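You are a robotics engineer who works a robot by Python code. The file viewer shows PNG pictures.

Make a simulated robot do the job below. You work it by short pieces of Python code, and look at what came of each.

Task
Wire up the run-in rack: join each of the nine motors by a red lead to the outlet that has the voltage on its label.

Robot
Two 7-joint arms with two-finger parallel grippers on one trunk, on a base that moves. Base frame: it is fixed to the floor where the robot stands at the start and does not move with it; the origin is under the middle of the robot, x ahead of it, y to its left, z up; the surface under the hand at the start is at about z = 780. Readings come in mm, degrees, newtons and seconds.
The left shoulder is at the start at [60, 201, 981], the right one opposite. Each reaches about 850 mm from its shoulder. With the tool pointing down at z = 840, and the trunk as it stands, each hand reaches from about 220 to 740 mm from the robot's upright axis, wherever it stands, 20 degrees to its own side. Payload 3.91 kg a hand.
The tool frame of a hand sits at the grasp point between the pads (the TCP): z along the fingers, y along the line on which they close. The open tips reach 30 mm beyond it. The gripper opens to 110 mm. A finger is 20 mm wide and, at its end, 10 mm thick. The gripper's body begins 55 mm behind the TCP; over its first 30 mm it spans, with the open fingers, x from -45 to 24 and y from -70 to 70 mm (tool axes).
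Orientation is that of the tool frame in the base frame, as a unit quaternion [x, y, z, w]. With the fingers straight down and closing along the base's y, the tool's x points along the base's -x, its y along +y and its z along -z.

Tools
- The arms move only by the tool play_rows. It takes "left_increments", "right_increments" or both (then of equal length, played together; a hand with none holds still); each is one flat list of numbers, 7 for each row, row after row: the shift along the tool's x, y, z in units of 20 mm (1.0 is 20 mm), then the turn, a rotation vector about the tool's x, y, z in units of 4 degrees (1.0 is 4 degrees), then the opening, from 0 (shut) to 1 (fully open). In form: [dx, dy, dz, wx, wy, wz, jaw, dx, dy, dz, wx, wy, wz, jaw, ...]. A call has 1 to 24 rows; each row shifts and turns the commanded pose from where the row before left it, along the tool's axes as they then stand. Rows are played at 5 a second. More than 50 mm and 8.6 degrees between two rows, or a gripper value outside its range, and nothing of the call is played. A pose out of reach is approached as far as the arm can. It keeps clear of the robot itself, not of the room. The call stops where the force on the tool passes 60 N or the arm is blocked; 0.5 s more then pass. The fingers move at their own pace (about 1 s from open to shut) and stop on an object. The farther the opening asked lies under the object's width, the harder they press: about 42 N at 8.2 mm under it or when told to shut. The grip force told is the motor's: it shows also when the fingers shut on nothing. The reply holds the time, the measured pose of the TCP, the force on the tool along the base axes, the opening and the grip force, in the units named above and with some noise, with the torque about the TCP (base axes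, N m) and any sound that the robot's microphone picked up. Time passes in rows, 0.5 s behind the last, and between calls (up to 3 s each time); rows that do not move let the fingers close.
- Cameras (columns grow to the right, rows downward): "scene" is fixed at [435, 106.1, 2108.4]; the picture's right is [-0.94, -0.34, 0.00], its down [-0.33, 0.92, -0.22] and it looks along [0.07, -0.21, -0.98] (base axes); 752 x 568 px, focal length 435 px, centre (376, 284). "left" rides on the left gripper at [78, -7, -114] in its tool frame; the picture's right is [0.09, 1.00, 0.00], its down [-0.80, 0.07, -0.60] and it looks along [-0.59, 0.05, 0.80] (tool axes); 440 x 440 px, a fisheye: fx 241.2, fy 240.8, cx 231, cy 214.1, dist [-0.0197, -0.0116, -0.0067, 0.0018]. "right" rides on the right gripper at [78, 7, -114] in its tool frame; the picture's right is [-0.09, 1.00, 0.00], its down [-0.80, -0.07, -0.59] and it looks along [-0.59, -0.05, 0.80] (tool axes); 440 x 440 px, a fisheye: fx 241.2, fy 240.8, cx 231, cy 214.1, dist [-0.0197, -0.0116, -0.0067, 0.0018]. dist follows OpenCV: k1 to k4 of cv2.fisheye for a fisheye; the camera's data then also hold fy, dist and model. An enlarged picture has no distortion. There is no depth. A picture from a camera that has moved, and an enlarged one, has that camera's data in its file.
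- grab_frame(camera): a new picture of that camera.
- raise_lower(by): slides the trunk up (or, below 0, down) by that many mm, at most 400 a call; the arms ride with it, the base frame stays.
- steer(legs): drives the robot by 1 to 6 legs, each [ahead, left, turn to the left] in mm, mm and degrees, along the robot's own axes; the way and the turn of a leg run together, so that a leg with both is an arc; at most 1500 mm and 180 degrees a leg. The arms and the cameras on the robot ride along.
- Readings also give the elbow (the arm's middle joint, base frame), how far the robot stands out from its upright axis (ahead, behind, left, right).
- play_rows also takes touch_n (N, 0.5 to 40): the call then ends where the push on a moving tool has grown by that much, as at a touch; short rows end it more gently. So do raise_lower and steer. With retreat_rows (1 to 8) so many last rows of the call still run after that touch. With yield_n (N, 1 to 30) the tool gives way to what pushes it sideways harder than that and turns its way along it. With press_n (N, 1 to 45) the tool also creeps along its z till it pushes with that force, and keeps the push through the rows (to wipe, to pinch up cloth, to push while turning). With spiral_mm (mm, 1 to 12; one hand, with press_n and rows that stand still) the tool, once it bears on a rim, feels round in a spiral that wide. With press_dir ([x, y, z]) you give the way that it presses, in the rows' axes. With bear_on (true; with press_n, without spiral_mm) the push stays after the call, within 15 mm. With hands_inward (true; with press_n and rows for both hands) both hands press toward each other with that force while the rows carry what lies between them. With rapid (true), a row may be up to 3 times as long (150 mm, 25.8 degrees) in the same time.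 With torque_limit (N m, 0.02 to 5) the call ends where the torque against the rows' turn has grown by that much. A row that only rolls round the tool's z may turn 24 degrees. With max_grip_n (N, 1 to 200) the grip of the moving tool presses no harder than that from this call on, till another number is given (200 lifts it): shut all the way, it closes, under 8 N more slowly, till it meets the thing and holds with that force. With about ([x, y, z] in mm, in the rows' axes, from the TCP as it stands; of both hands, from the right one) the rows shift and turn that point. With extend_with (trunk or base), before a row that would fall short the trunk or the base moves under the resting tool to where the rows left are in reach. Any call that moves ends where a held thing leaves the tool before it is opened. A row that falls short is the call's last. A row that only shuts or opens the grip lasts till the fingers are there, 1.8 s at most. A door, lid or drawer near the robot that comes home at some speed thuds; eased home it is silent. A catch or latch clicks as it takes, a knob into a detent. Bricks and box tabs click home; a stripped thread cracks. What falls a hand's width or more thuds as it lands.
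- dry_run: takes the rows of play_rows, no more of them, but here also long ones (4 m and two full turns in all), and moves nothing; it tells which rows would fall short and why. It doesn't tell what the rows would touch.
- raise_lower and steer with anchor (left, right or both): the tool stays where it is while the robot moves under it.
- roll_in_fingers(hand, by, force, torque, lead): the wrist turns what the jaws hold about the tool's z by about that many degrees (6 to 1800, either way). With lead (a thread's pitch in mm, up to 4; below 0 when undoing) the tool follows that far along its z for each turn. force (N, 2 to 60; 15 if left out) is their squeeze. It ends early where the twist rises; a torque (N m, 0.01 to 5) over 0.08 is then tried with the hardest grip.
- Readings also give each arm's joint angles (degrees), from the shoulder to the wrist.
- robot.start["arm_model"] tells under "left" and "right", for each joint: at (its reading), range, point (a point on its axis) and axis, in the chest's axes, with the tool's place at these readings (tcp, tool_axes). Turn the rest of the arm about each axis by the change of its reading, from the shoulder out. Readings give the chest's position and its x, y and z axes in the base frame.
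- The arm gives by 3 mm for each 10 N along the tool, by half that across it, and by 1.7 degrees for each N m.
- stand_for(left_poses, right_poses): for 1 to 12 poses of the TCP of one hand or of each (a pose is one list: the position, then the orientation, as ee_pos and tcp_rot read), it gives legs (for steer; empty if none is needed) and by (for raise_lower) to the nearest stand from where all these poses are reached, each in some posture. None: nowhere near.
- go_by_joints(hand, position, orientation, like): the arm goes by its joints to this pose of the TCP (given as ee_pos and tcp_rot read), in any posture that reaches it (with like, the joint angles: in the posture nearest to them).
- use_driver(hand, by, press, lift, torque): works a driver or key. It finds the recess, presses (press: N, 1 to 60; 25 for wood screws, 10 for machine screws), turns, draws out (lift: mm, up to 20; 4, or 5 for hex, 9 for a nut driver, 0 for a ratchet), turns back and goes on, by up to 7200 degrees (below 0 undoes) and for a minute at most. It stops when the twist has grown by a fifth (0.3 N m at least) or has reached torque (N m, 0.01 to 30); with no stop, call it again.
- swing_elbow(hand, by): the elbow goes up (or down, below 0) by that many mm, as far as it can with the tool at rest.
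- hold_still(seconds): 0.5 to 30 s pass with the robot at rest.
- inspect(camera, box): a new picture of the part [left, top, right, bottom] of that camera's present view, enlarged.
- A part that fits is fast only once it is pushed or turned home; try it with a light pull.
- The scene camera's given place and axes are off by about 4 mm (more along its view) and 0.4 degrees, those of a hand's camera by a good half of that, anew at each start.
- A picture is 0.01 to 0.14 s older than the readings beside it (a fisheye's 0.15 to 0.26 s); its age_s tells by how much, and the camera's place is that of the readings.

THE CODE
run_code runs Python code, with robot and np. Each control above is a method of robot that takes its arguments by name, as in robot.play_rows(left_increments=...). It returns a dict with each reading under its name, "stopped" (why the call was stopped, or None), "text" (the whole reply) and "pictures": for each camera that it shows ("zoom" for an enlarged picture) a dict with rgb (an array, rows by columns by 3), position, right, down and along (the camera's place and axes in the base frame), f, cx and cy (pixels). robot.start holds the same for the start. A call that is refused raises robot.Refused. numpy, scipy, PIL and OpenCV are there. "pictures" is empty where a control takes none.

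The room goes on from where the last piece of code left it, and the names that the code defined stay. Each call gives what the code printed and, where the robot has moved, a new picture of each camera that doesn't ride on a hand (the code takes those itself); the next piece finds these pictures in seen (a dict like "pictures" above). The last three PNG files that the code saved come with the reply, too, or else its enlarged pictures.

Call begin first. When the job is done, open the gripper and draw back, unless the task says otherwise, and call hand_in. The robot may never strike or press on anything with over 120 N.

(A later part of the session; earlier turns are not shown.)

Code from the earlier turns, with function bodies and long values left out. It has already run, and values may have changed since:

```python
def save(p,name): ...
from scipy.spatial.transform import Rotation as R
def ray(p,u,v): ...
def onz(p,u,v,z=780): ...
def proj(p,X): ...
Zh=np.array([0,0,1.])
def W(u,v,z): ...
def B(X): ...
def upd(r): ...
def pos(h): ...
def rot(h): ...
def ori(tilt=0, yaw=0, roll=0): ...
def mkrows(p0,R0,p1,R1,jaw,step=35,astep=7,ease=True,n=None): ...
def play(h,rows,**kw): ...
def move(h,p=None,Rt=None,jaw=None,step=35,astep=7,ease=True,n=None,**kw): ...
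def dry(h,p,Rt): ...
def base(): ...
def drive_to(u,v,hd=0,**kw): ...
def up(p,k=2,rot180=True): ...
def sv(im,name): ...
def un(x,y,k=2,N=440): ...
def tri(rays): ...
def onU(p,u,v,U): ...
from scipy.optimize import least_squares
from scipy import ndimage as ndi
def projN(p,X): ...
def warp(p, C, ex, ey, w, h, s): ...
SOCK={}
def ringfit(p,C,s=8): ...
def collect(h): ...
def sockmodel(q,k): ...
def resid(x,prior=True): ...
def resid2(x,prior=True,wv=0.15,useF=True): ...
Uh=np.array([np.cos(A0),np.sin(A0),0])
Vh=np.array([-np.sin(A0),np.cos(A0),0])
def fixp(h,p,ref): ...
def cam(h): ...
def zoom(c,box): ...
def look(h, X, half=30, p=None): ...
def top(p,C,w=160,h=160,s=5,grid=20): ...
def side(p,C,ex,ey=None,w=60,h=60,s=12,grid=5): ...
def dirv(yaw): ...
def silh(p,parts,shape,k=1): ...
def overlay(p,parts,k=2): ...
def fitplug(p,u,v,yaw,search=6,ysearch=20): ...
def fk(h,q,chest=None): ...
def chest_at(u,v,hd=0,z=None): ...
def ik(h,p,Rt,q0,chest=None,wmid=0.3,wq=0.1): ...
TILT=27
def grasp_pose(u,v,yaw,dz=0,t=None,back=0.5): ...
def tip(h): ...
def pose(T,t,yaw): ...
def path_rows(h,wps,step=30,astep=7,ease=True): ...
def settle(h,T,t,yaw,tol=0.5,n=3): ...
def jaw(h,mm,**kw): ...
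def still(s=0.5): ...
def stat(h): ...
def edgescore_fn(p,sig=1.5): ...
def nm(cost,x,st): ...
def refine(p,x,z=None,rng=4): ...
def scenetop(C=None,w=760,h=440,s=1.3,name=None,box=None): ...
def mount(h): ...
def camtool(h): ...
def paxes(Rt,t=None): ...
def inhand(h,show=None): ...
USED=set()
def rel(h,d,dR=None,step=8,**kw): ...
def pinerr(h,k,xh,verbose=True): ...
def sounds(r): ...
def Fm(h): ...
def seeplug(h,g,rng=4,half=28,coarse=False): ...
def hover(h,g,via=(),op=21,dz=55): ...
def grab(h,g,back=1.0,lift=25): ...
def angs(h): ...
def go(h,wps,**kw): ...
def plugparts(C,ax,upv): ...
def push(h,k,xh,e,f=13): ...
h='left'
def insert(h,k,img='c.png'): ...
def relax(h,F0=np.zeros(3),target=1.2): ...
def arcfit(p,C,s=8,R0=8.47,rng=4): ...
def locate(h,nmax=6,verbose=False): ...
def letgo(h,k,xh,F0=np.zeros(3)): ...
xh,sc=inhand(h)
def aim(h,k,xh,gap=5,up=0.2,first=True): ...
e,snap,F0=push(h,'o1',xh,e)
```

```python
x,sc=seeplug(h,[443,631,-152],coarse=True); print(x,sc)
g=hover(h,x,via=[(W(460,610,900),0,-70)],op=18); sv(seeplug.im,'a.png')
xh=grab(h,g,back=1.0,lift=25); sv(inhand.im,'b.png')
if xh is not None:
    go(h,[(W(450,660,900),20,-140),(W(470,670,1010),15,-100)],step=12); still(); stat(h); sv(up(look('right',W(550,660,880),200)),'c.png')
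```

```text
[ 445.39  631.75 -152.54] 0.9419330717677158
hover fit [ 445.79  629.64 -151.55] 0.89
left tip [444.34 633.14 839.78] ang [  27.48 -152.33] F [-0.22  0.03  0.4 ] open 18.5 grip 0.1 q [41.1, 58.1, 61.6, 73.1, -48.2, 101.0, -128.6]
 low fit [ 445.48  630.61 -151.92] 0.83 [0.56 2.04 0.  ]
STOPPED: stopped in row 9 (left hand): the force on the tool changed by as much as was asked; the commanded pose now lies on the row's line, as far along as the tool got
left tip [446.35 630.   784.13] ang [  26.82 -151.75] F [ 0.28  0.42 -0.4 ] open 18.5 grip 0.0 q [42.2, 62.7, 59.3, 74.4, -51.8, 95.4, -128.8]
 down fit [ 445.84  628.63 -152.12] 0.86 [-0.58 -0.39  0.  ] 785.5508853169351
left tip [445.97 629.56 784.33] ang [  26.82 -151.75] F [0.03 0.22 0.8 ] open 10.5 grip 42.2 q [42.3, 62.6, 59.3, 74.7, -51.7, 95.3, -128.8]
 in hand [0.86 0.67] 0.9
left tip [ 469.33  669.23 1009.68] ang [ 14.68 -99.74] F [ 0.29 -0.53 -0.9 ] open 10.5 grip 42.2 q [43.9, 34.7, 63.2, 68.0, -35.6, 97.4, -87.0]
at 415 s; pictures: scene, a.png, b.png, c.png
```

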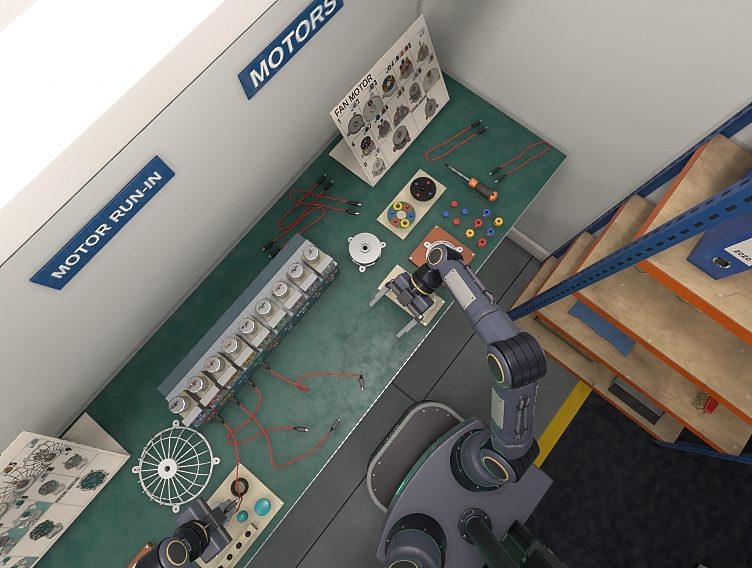

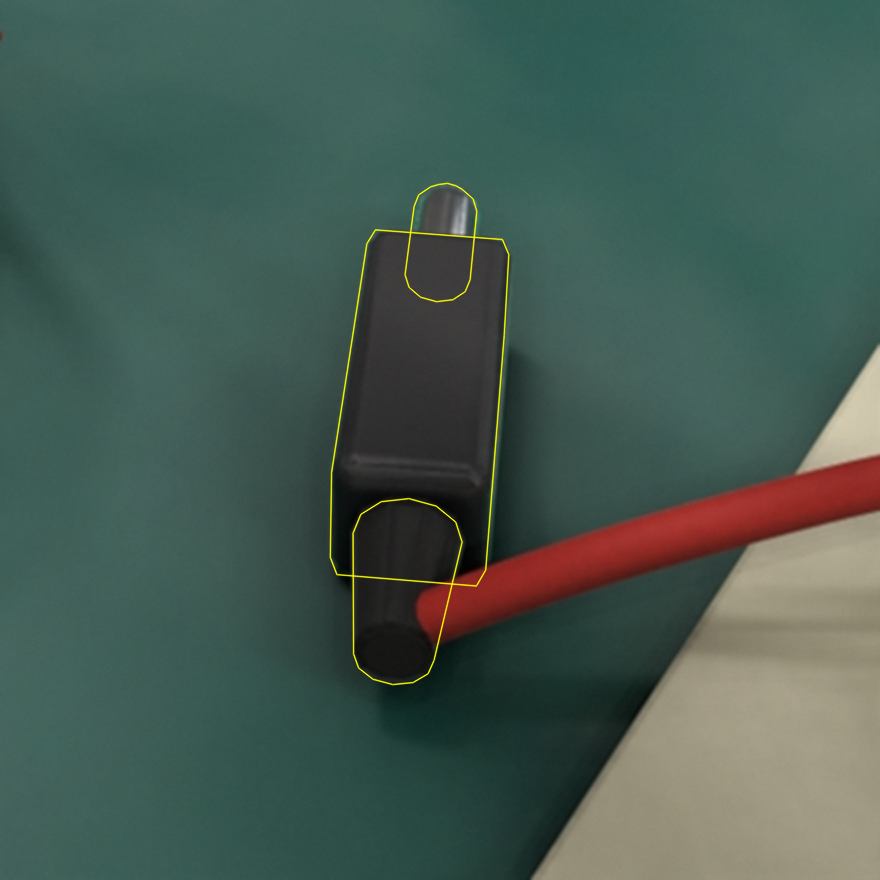

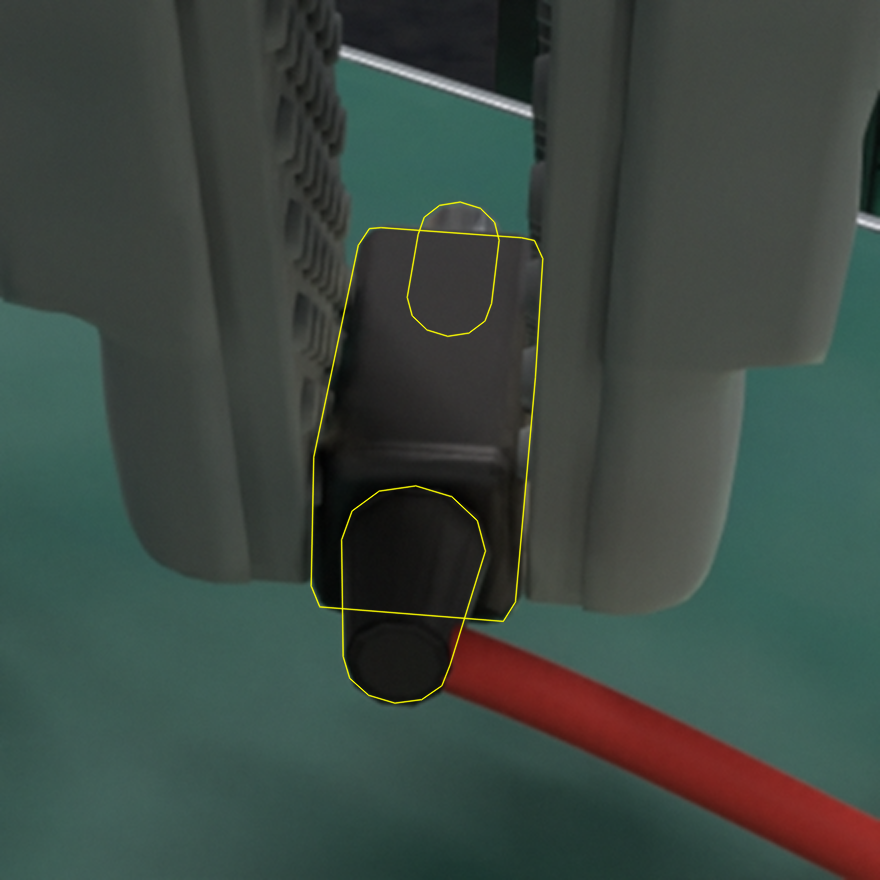

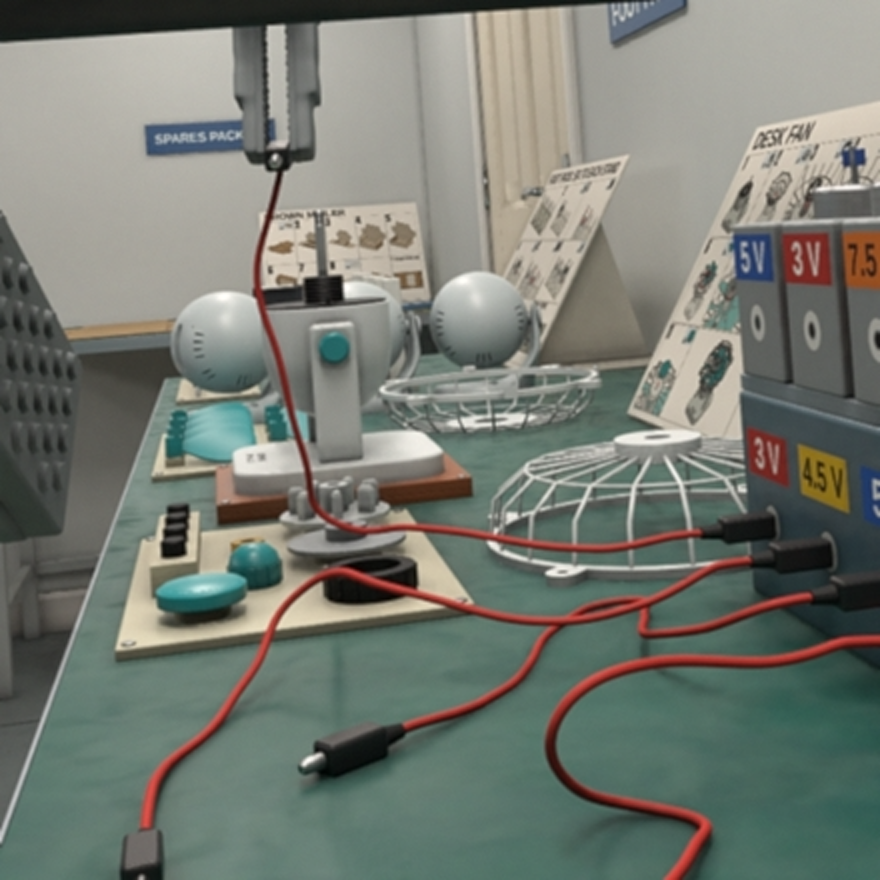

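```python
go(h,[(W(500,590,1010),20,-50),(W(570,545,960),TILT,0),(W(635,535,920),TILT,0)],step=14,astep=6); still(); stat(h)
sv(up(cam(h)),'a.png')
ok=insert(h,'m1')
if ok:
    go('left',[(W(600,540,1000),20,0),(W(520,540,1000),0,0)],jaw=1); still(); sv(up(look('right',W(560,560,850),180)),'b.png')
```

```text
left tip [636.44 533.03 917.65] ang [26.91 -0.16] F [-0.61  0.84  0.  ] open 10.5 grip 41.3 q [9.0, 42.7, 30.3, 74.7, -56.2, 53.7, 35.6]
 in hand [0.54 0.6 ] 0.81
  aim [-6.29  0.63  1.74] 6 0.42
  aim [-6.64  0.53  1.16] 6 0.37
  aim [-5.22  0.45  0.23] 6 0.38
left tip [656.35 534.1  914.35] ang [27.32 -0.19] F [-0.39  0.5   0.4 ] open 10.5 grip 42.1 q [8.8, 46.2, 31.1, 70.1, -57.9, 54.8, 34.4]
STOPPED: stopped in row 21 (left hand): the force on the tool changed by as much as was asked; the commanded pose now lies on the row's line, as far along as the tool got
  push ['heard: snap'] F [-2.79 -1.48 -0.37] pin [ 9.73  0.03 -0.33]
  pull [ 2.77 -2.23 -2.52] pin [ 9.69  0.02 -0.28]
at 440 s; pictures: scene, a.png, c.png, b.png
```

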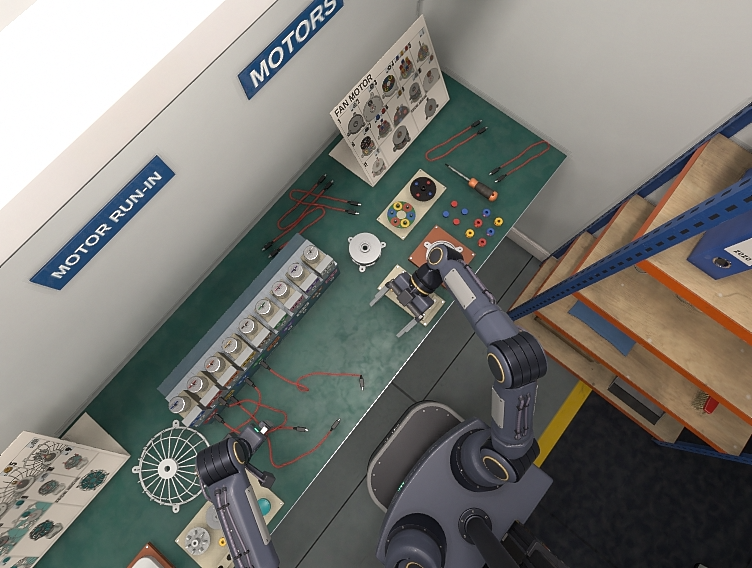

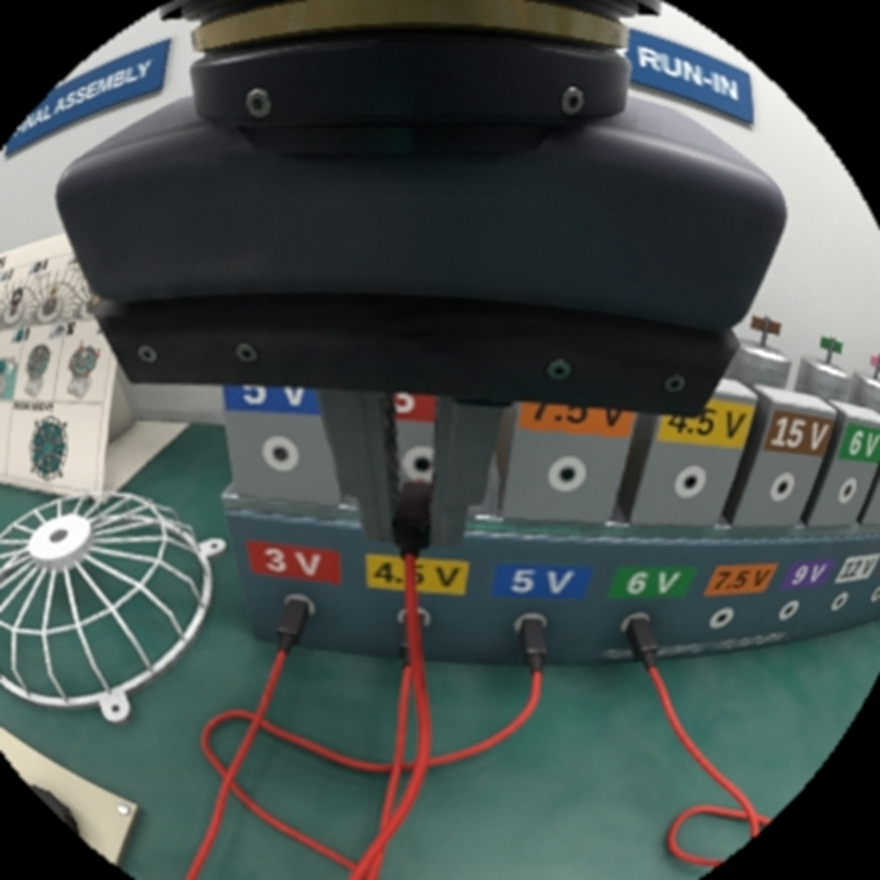

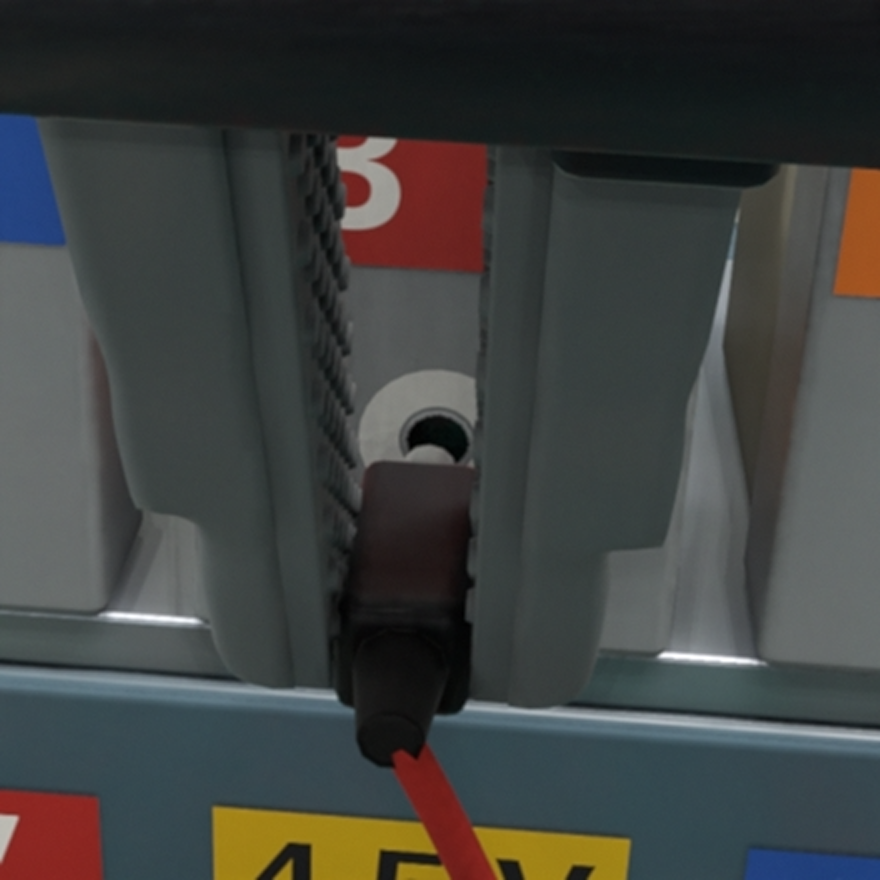

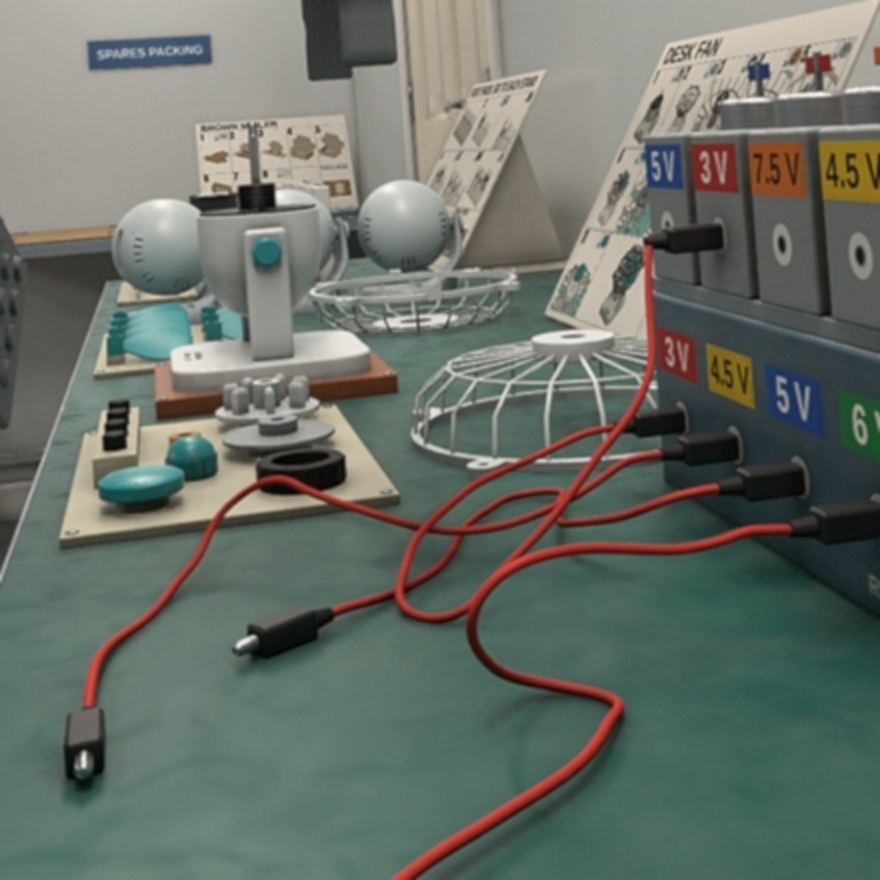

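```python
go('left',[(W(540,520,960),-10,0)]); still(); p=cam('left'); sv(top(p,W(530,510,783),420,360,2.2),'b.png')
x,sc=seeplug(h,[470,478,-148],coarse=True); print(x,sc); sv(seeplug.im,'a.png')
```

```text
[ 471.44  481.77 -147.91] 0.9565897094265231
at 442 s; pictures: scene, b.png, a.png
```

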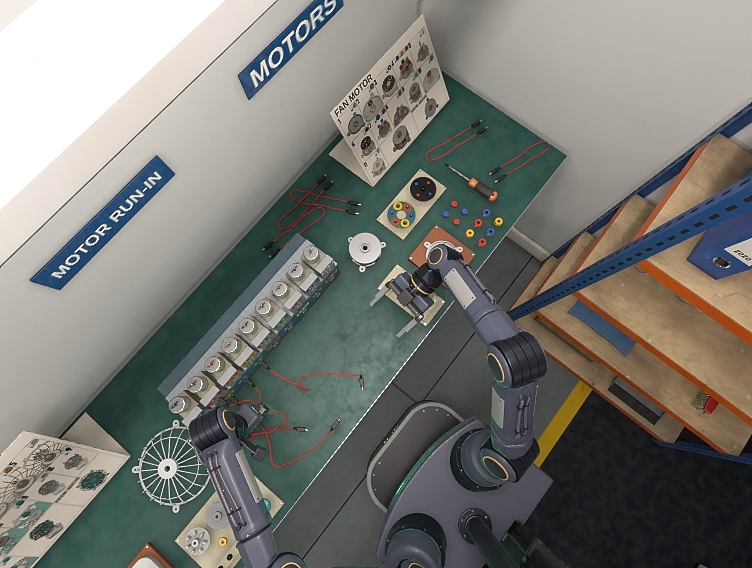

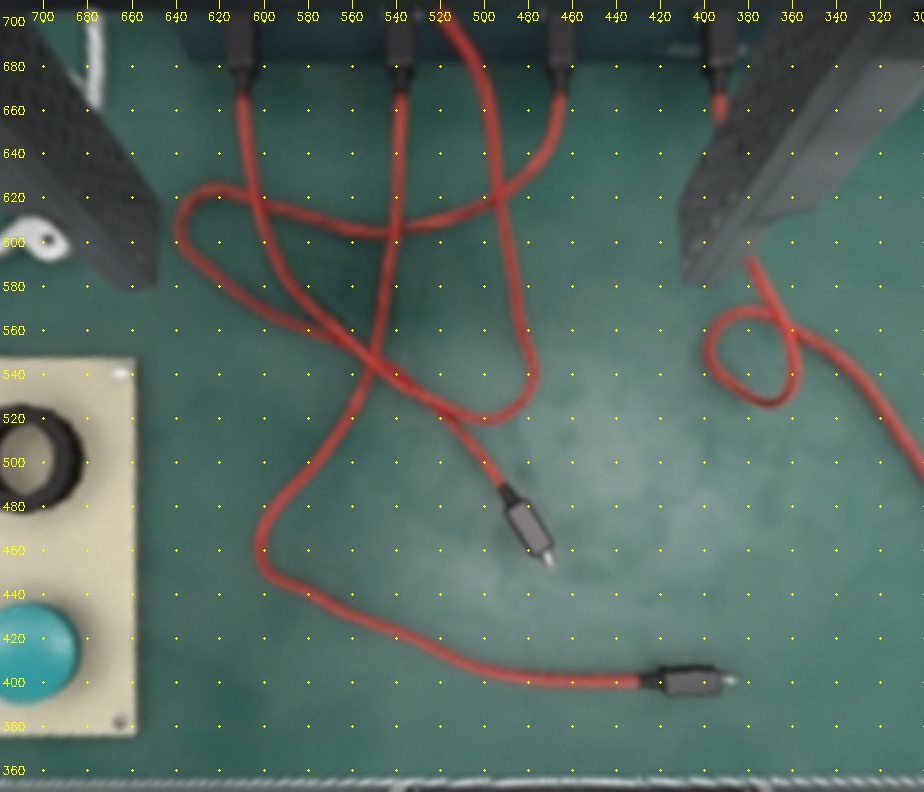

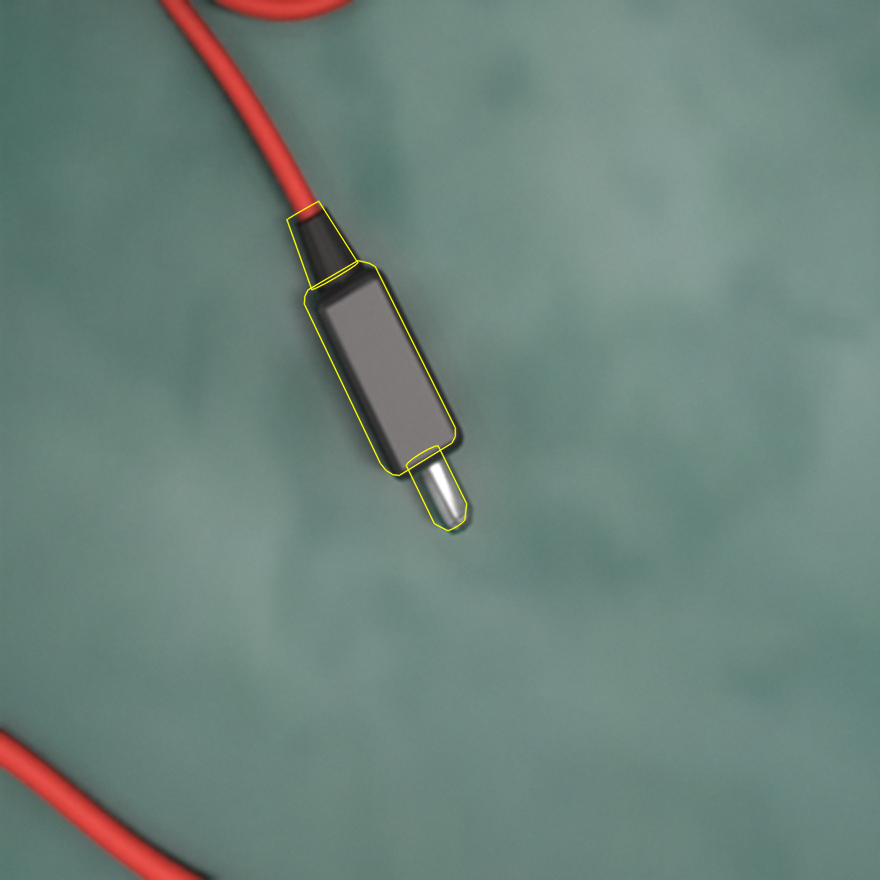

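```python
g=hover(h,x,via=[(W(480,490,920),0,-80)])
xh=grab(h,g,back=1.0,lift=25); sv(inhand.im,'b.png')
if xh is not None:
    go(h,[(W(400,400,830),TILT,-148),(W(365,350,860),20,-140)],step=12); still(); stat(h); sv(up(look('right',W(560,480,830),180)),'a.png')
    go(h,[(W(410,400,980),15,-90),(W(490,520,1020),20,-30),(W(570,590,970),TILT,0),(W(635,599,920),TILT,0)],step=14,astep=6); still(); stat(h)
    sv(up(cam(h)),'c.png')
```

```text
hover fit [ 473.55  479.53 -148.04] 0.87
left tip [468.78 481.2  840.81] ang [  27.16 -147.73] F [-0.03  0.09  0.3 ] open 20.9 grip 0.1 q [24.5, 64.2, 60.5, 71.1, -45.5, 94.8, -109.8]
 low fit [ 471.99  477.89 -147.97] 0.89 [-0.25 -0.92  0.  ]
STOPPED: stopped in row 10 (left hand): the force on the tool changed by as much as was asked; the commanded pose now lies on the row's line, as far along as the tool got
left tip [472.99 479.   784.29] ang [  27.1 -148.2] F [ 0.11 -0.92  0.1 ] open 20.9 grip 0.0 q [24.7, 69.6, 57.6, 70.4, -49.3, 90.6, -111.4]
 down fit [ 474.41  479.79 -148.04] 0.88 [0.53 0.94 0.  ] 784.2291087142194
left tip [475.31 481.29 785.12] ang [  27.21 -148.2 ] F [-0.73 -0.04  0.3 ] open 10.7 grip 41.8 q [24.7, 69.6, 57.5, 70.3, -49.3, 90.8, -111.6]
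 in hand [2.1  0.58] 0.84
  miss left 4.1 mm 0.3 deg at [361.   351.   859.82] (20.058673250471678, -140.16253580342217)
left tip [361.06 351.13 859.72] ang [  20.06 -140.16] F [ 0.13 -0.38 -0.4 ] open 10.7 grip 41.5 q [14.1, 56.9, 61.8, 96.6, -44.9, 75.2, -75.5]
left tip [635.68 596.39 922.36] ang [27.39  0.33] F [-0.95 -0.01 -0.5 ] open 10.7 grip 42.5 q [16.1, 39.8, 31.0, 74.9, -53.3, 52.3, 27.8]
at 472 s; pictures: scene, b.png, a.png, c.png
```

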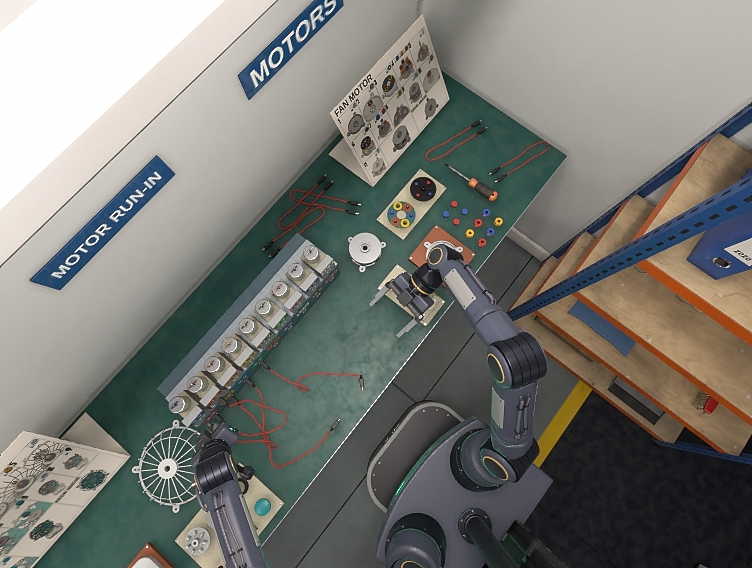

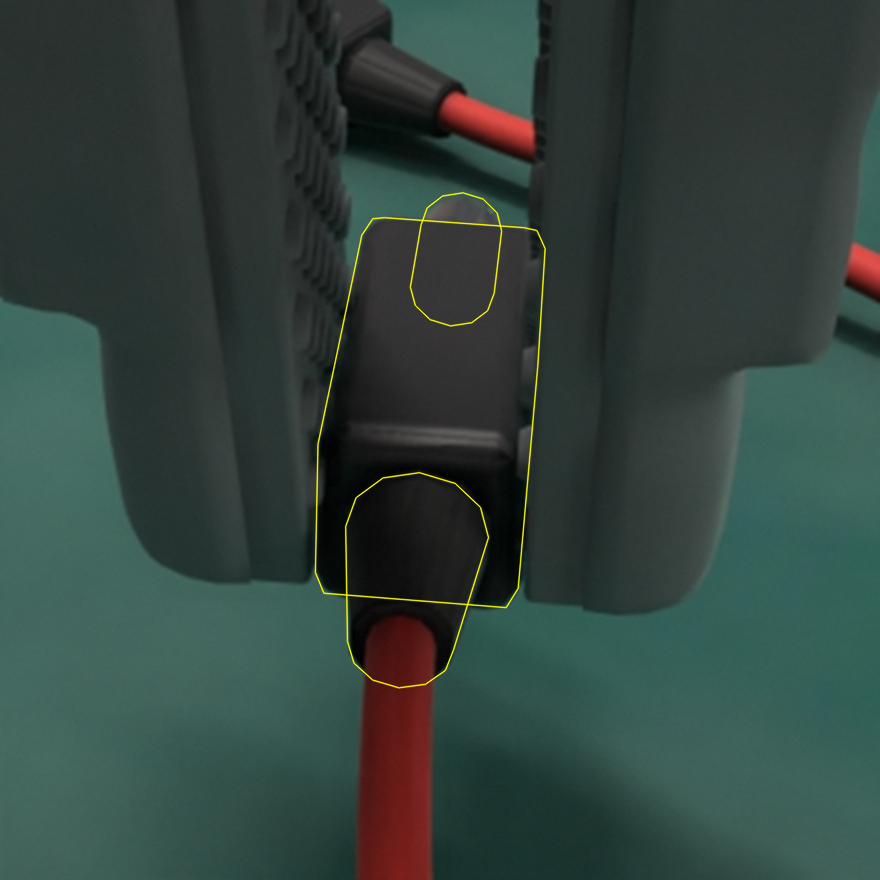

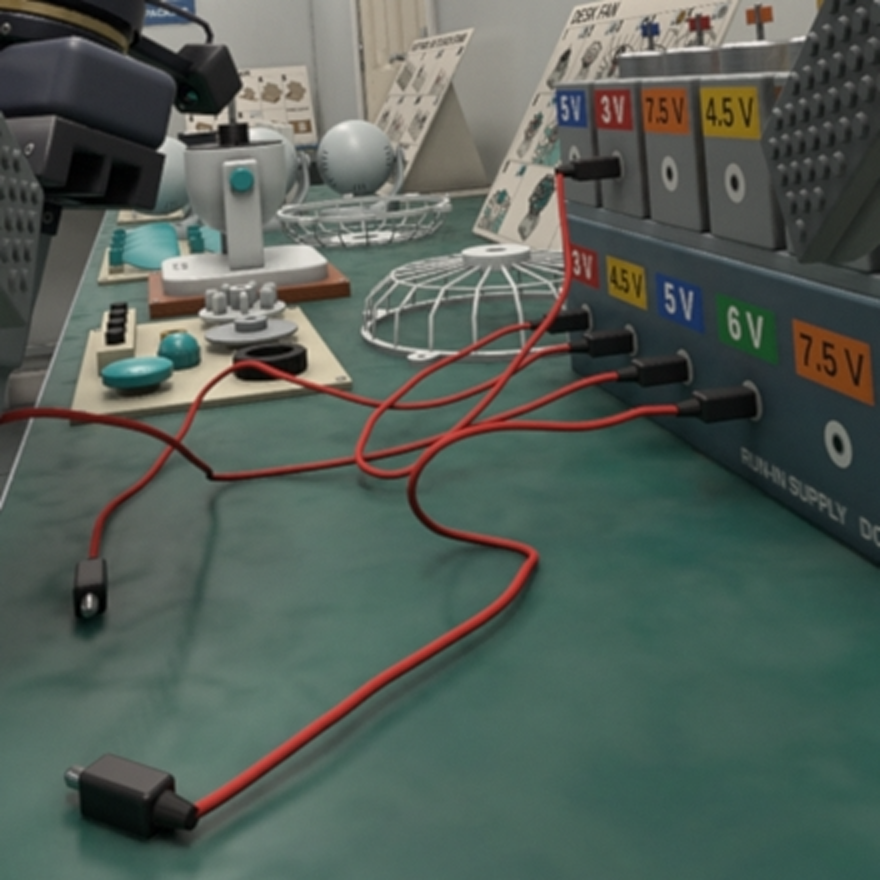

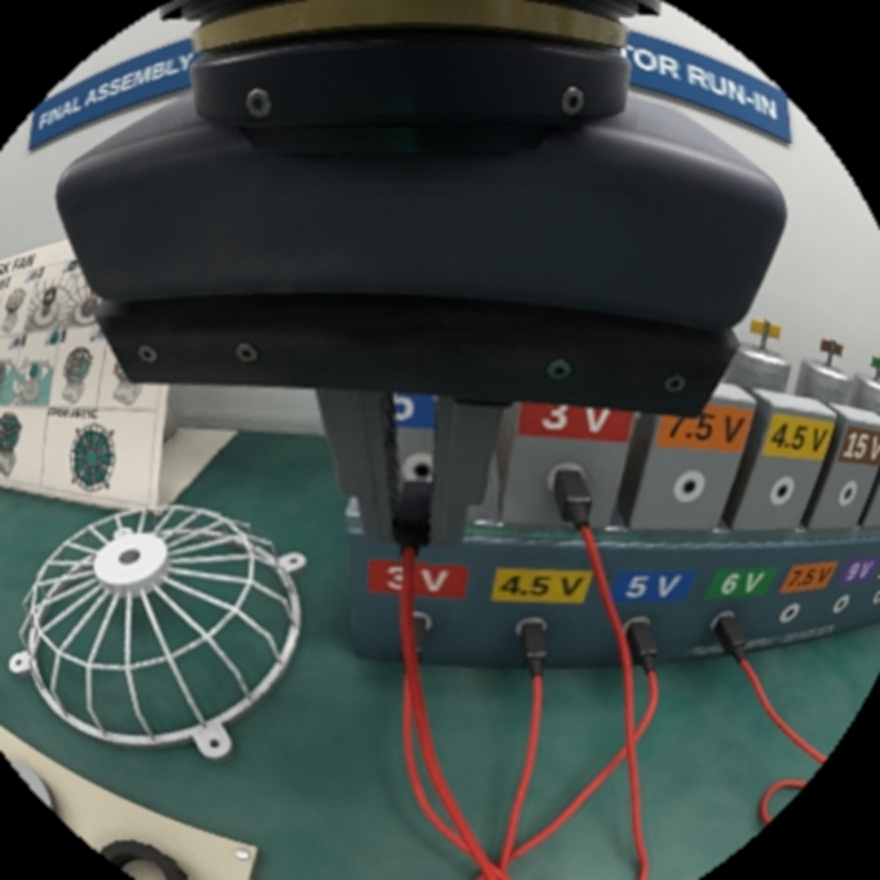

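```python
ok=insert(h,'m0')
if ok:
    go('left',[(W(600,600,1000),20,0),(W(430,620,1050),10,0)],jaw=1); still(); sv(up(look('right',W(560,560,850),180)),'b.png')
    scenetop(name='a.png')
```

```text
in hand [1.94 0.54] 0.81
  aim [-6.04  2.07 -0.57] 6 0.25
  aim [-6.22  1.13  0.72] 6 0.24
  aim [-6.04  0.22 -0.2 ] 6 0.23
left tip [652.85 598.72 913.33] ang [26.85 -0.19] F [-0.72 -0.68  0.  ] open 10.7 grip 42.2 q [15.5, 43.4, 30.8, 70.0, -52.8, 53.3, 25.1]
STOPPED: stopped in row 22 (left hand): the force on the tool changed by as much as was asked; the commanded pose now lies on the row's line, as far along as the tool got
  push ['heard: snap'] F [-2.9  -0.51 -1.2 ] pin [9.21 0.22 0.05]
  pull [ 2.   -1.22 -2.11] pin [9.39 0.11 0.11]
at 491 s; pictures: scene, c.png, b.png, a.png
```

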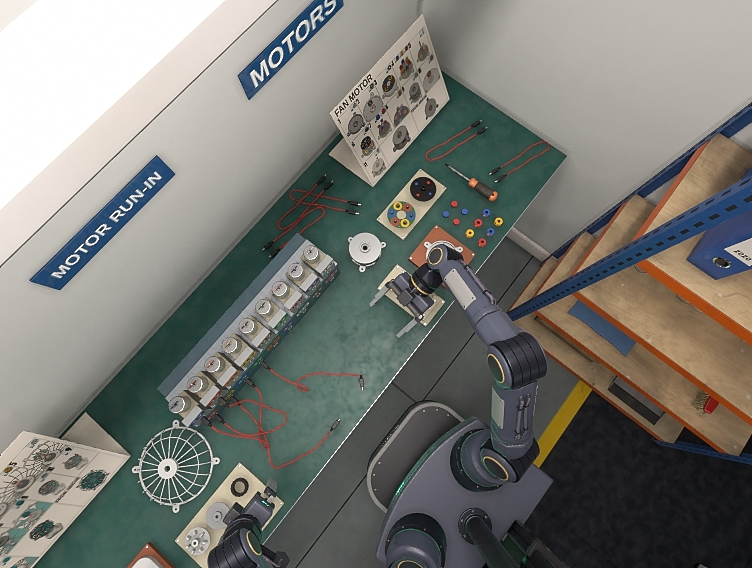

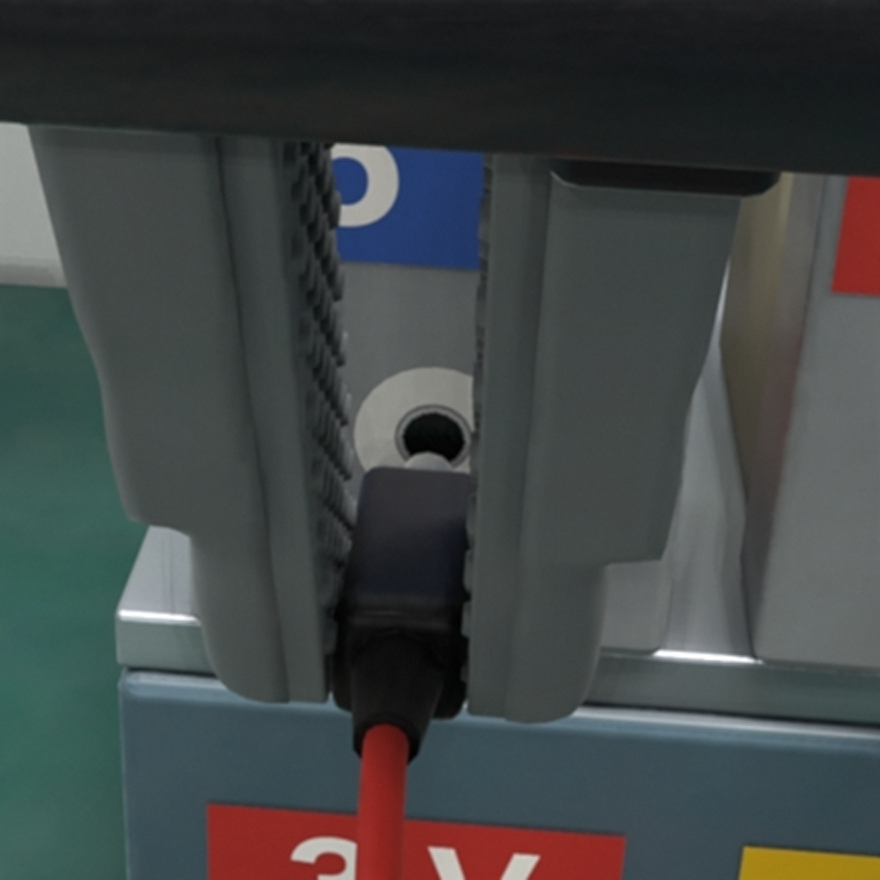

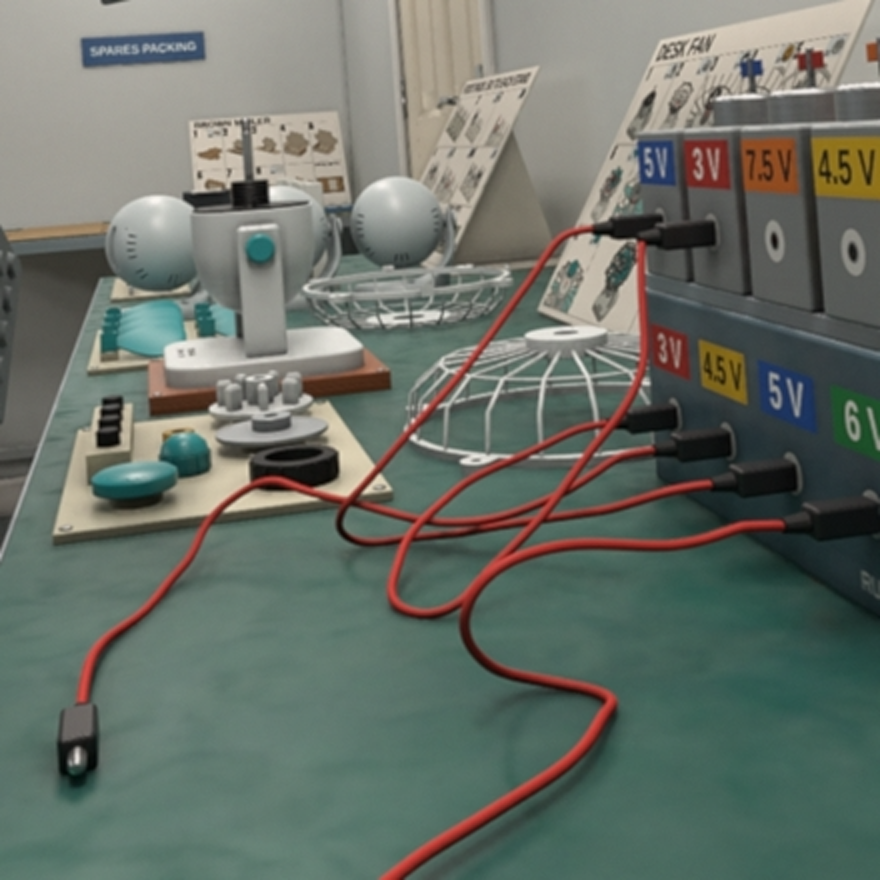

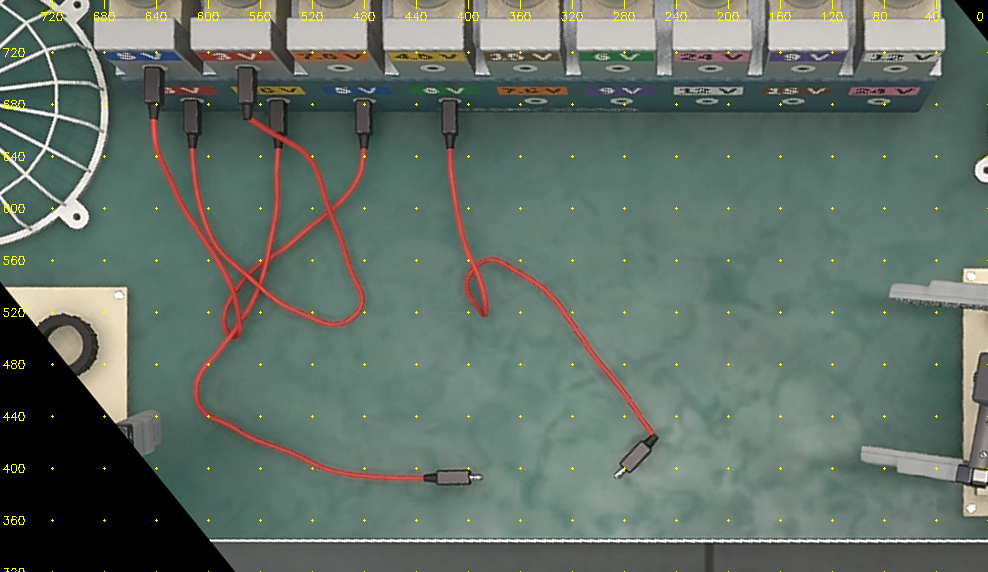

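```python
go('right',[(W(400,150,1100),10,0)])
z=zoom('scene',[235,130,425,290]); sv(top(z,W(830,-30,783),520,420,1.9,40),'a.png')
z=zoom('scene',[340,40,600,260]); sv(top(z,W(620,-500,783),620,620,1.5,40),'b.png')
z=zoom('scene',[470,100,752,470]); save(z,'c.png'); zsh=z
```

```text
at 495 s; pictures: scene, a.png, b.png, c.png
```

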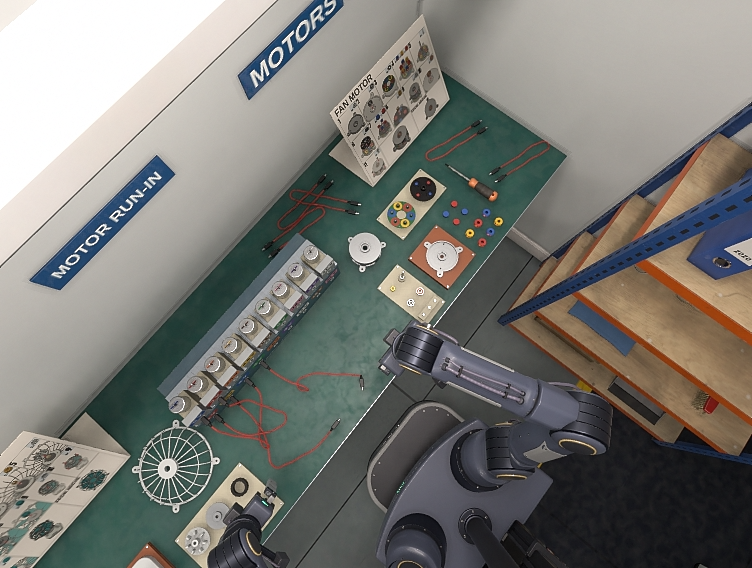

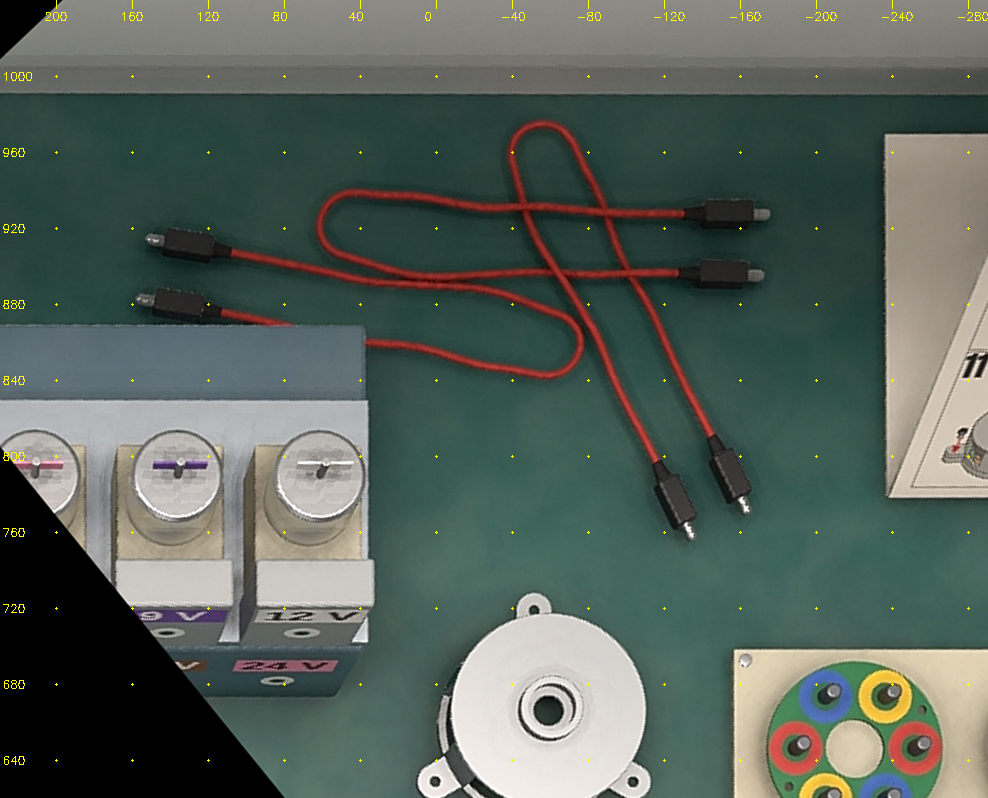

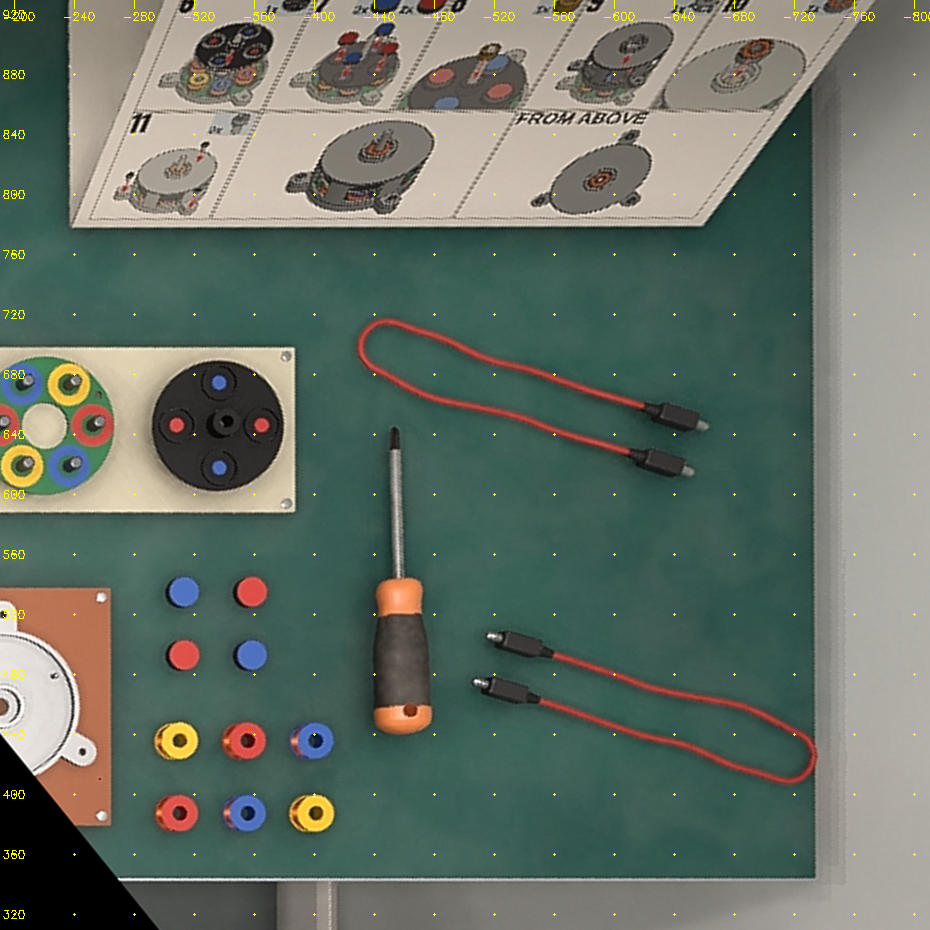

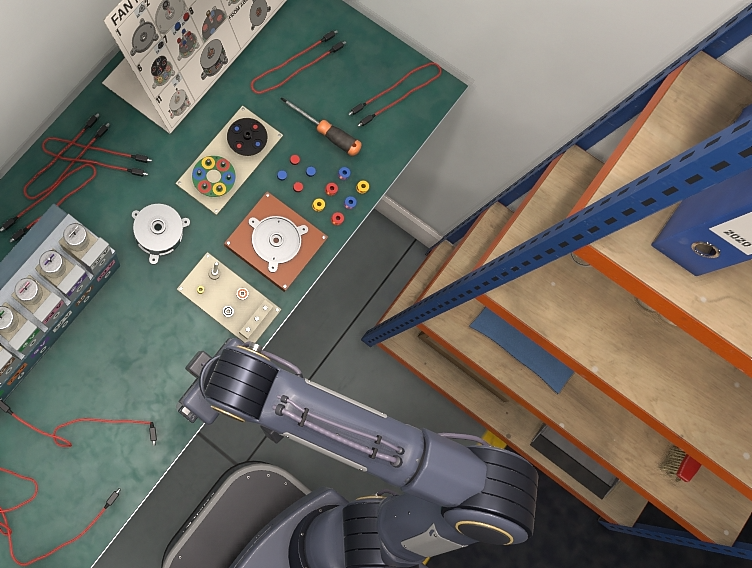

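```python
S=cam('scene'); print(base())
for uv in [(377,560),(380,530),(392,492),(420,455),(450,430),(475,418),(553,480)]: print('chest',B(onz(S,*uv,830))[:2]-base()[:2])
for uv in [(368,485),(375,455),(400,418),(425,402)]: print('base',[B(onz(S,*uv,z))[:2]-base()[:2] for z in(150,280)])
print('post foot',B(onz(zsh,365,343,0)),'rear post foot',B(onz(zsh,440,243,0)),'far post',B(onz(zsh,605,525,0)))
go('left',[(W(260,700,900),0,-45),(W(220,720,760),35,-85)]); still(); stat('left'); p=cam('left'); sv(up(p),'a.png'); pl=p
zl2=zoom('left',[110,20,350,240]); sv(up(zl2),'b.png')
```

```text
[-27.2  365.59  -0.38]
chest [113.52 231.01]
chest [152.48 170.14]
chest [186.1   76.55]
chest [184.94 -46.26]
chest [ 160.03 -151.25]
chest [ 124.67 -221.34]
chest [-136.89 -224.21]
base [array([165.69, 223.87]), array([181.42, 200.94])]
base [array([217.31, 113.82]), array([229.6,  98.2])]
base [array([228.18, -70.77]), array([239.76, -74.14])]
base [array([ 185.08, -191.5 ]), array([ 199.52, -186.86])]
post foot [  83.4  -353.72    0.  ] rear post foot [  83.63 -777.7     0.  ] far post [-791.79 -359.01    0.  ]
left tip [220.68 721.77 760.26] ang [ 35.11 -85.04] F [ 0.29 -0.53  0.3 ] open 109.4 grip 0.0 q [59.5, 22.1, 1.0, 117.3, 12.5, 52.4, -152.3]
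at 500 s; pictures: scene, a.png, b.png
```

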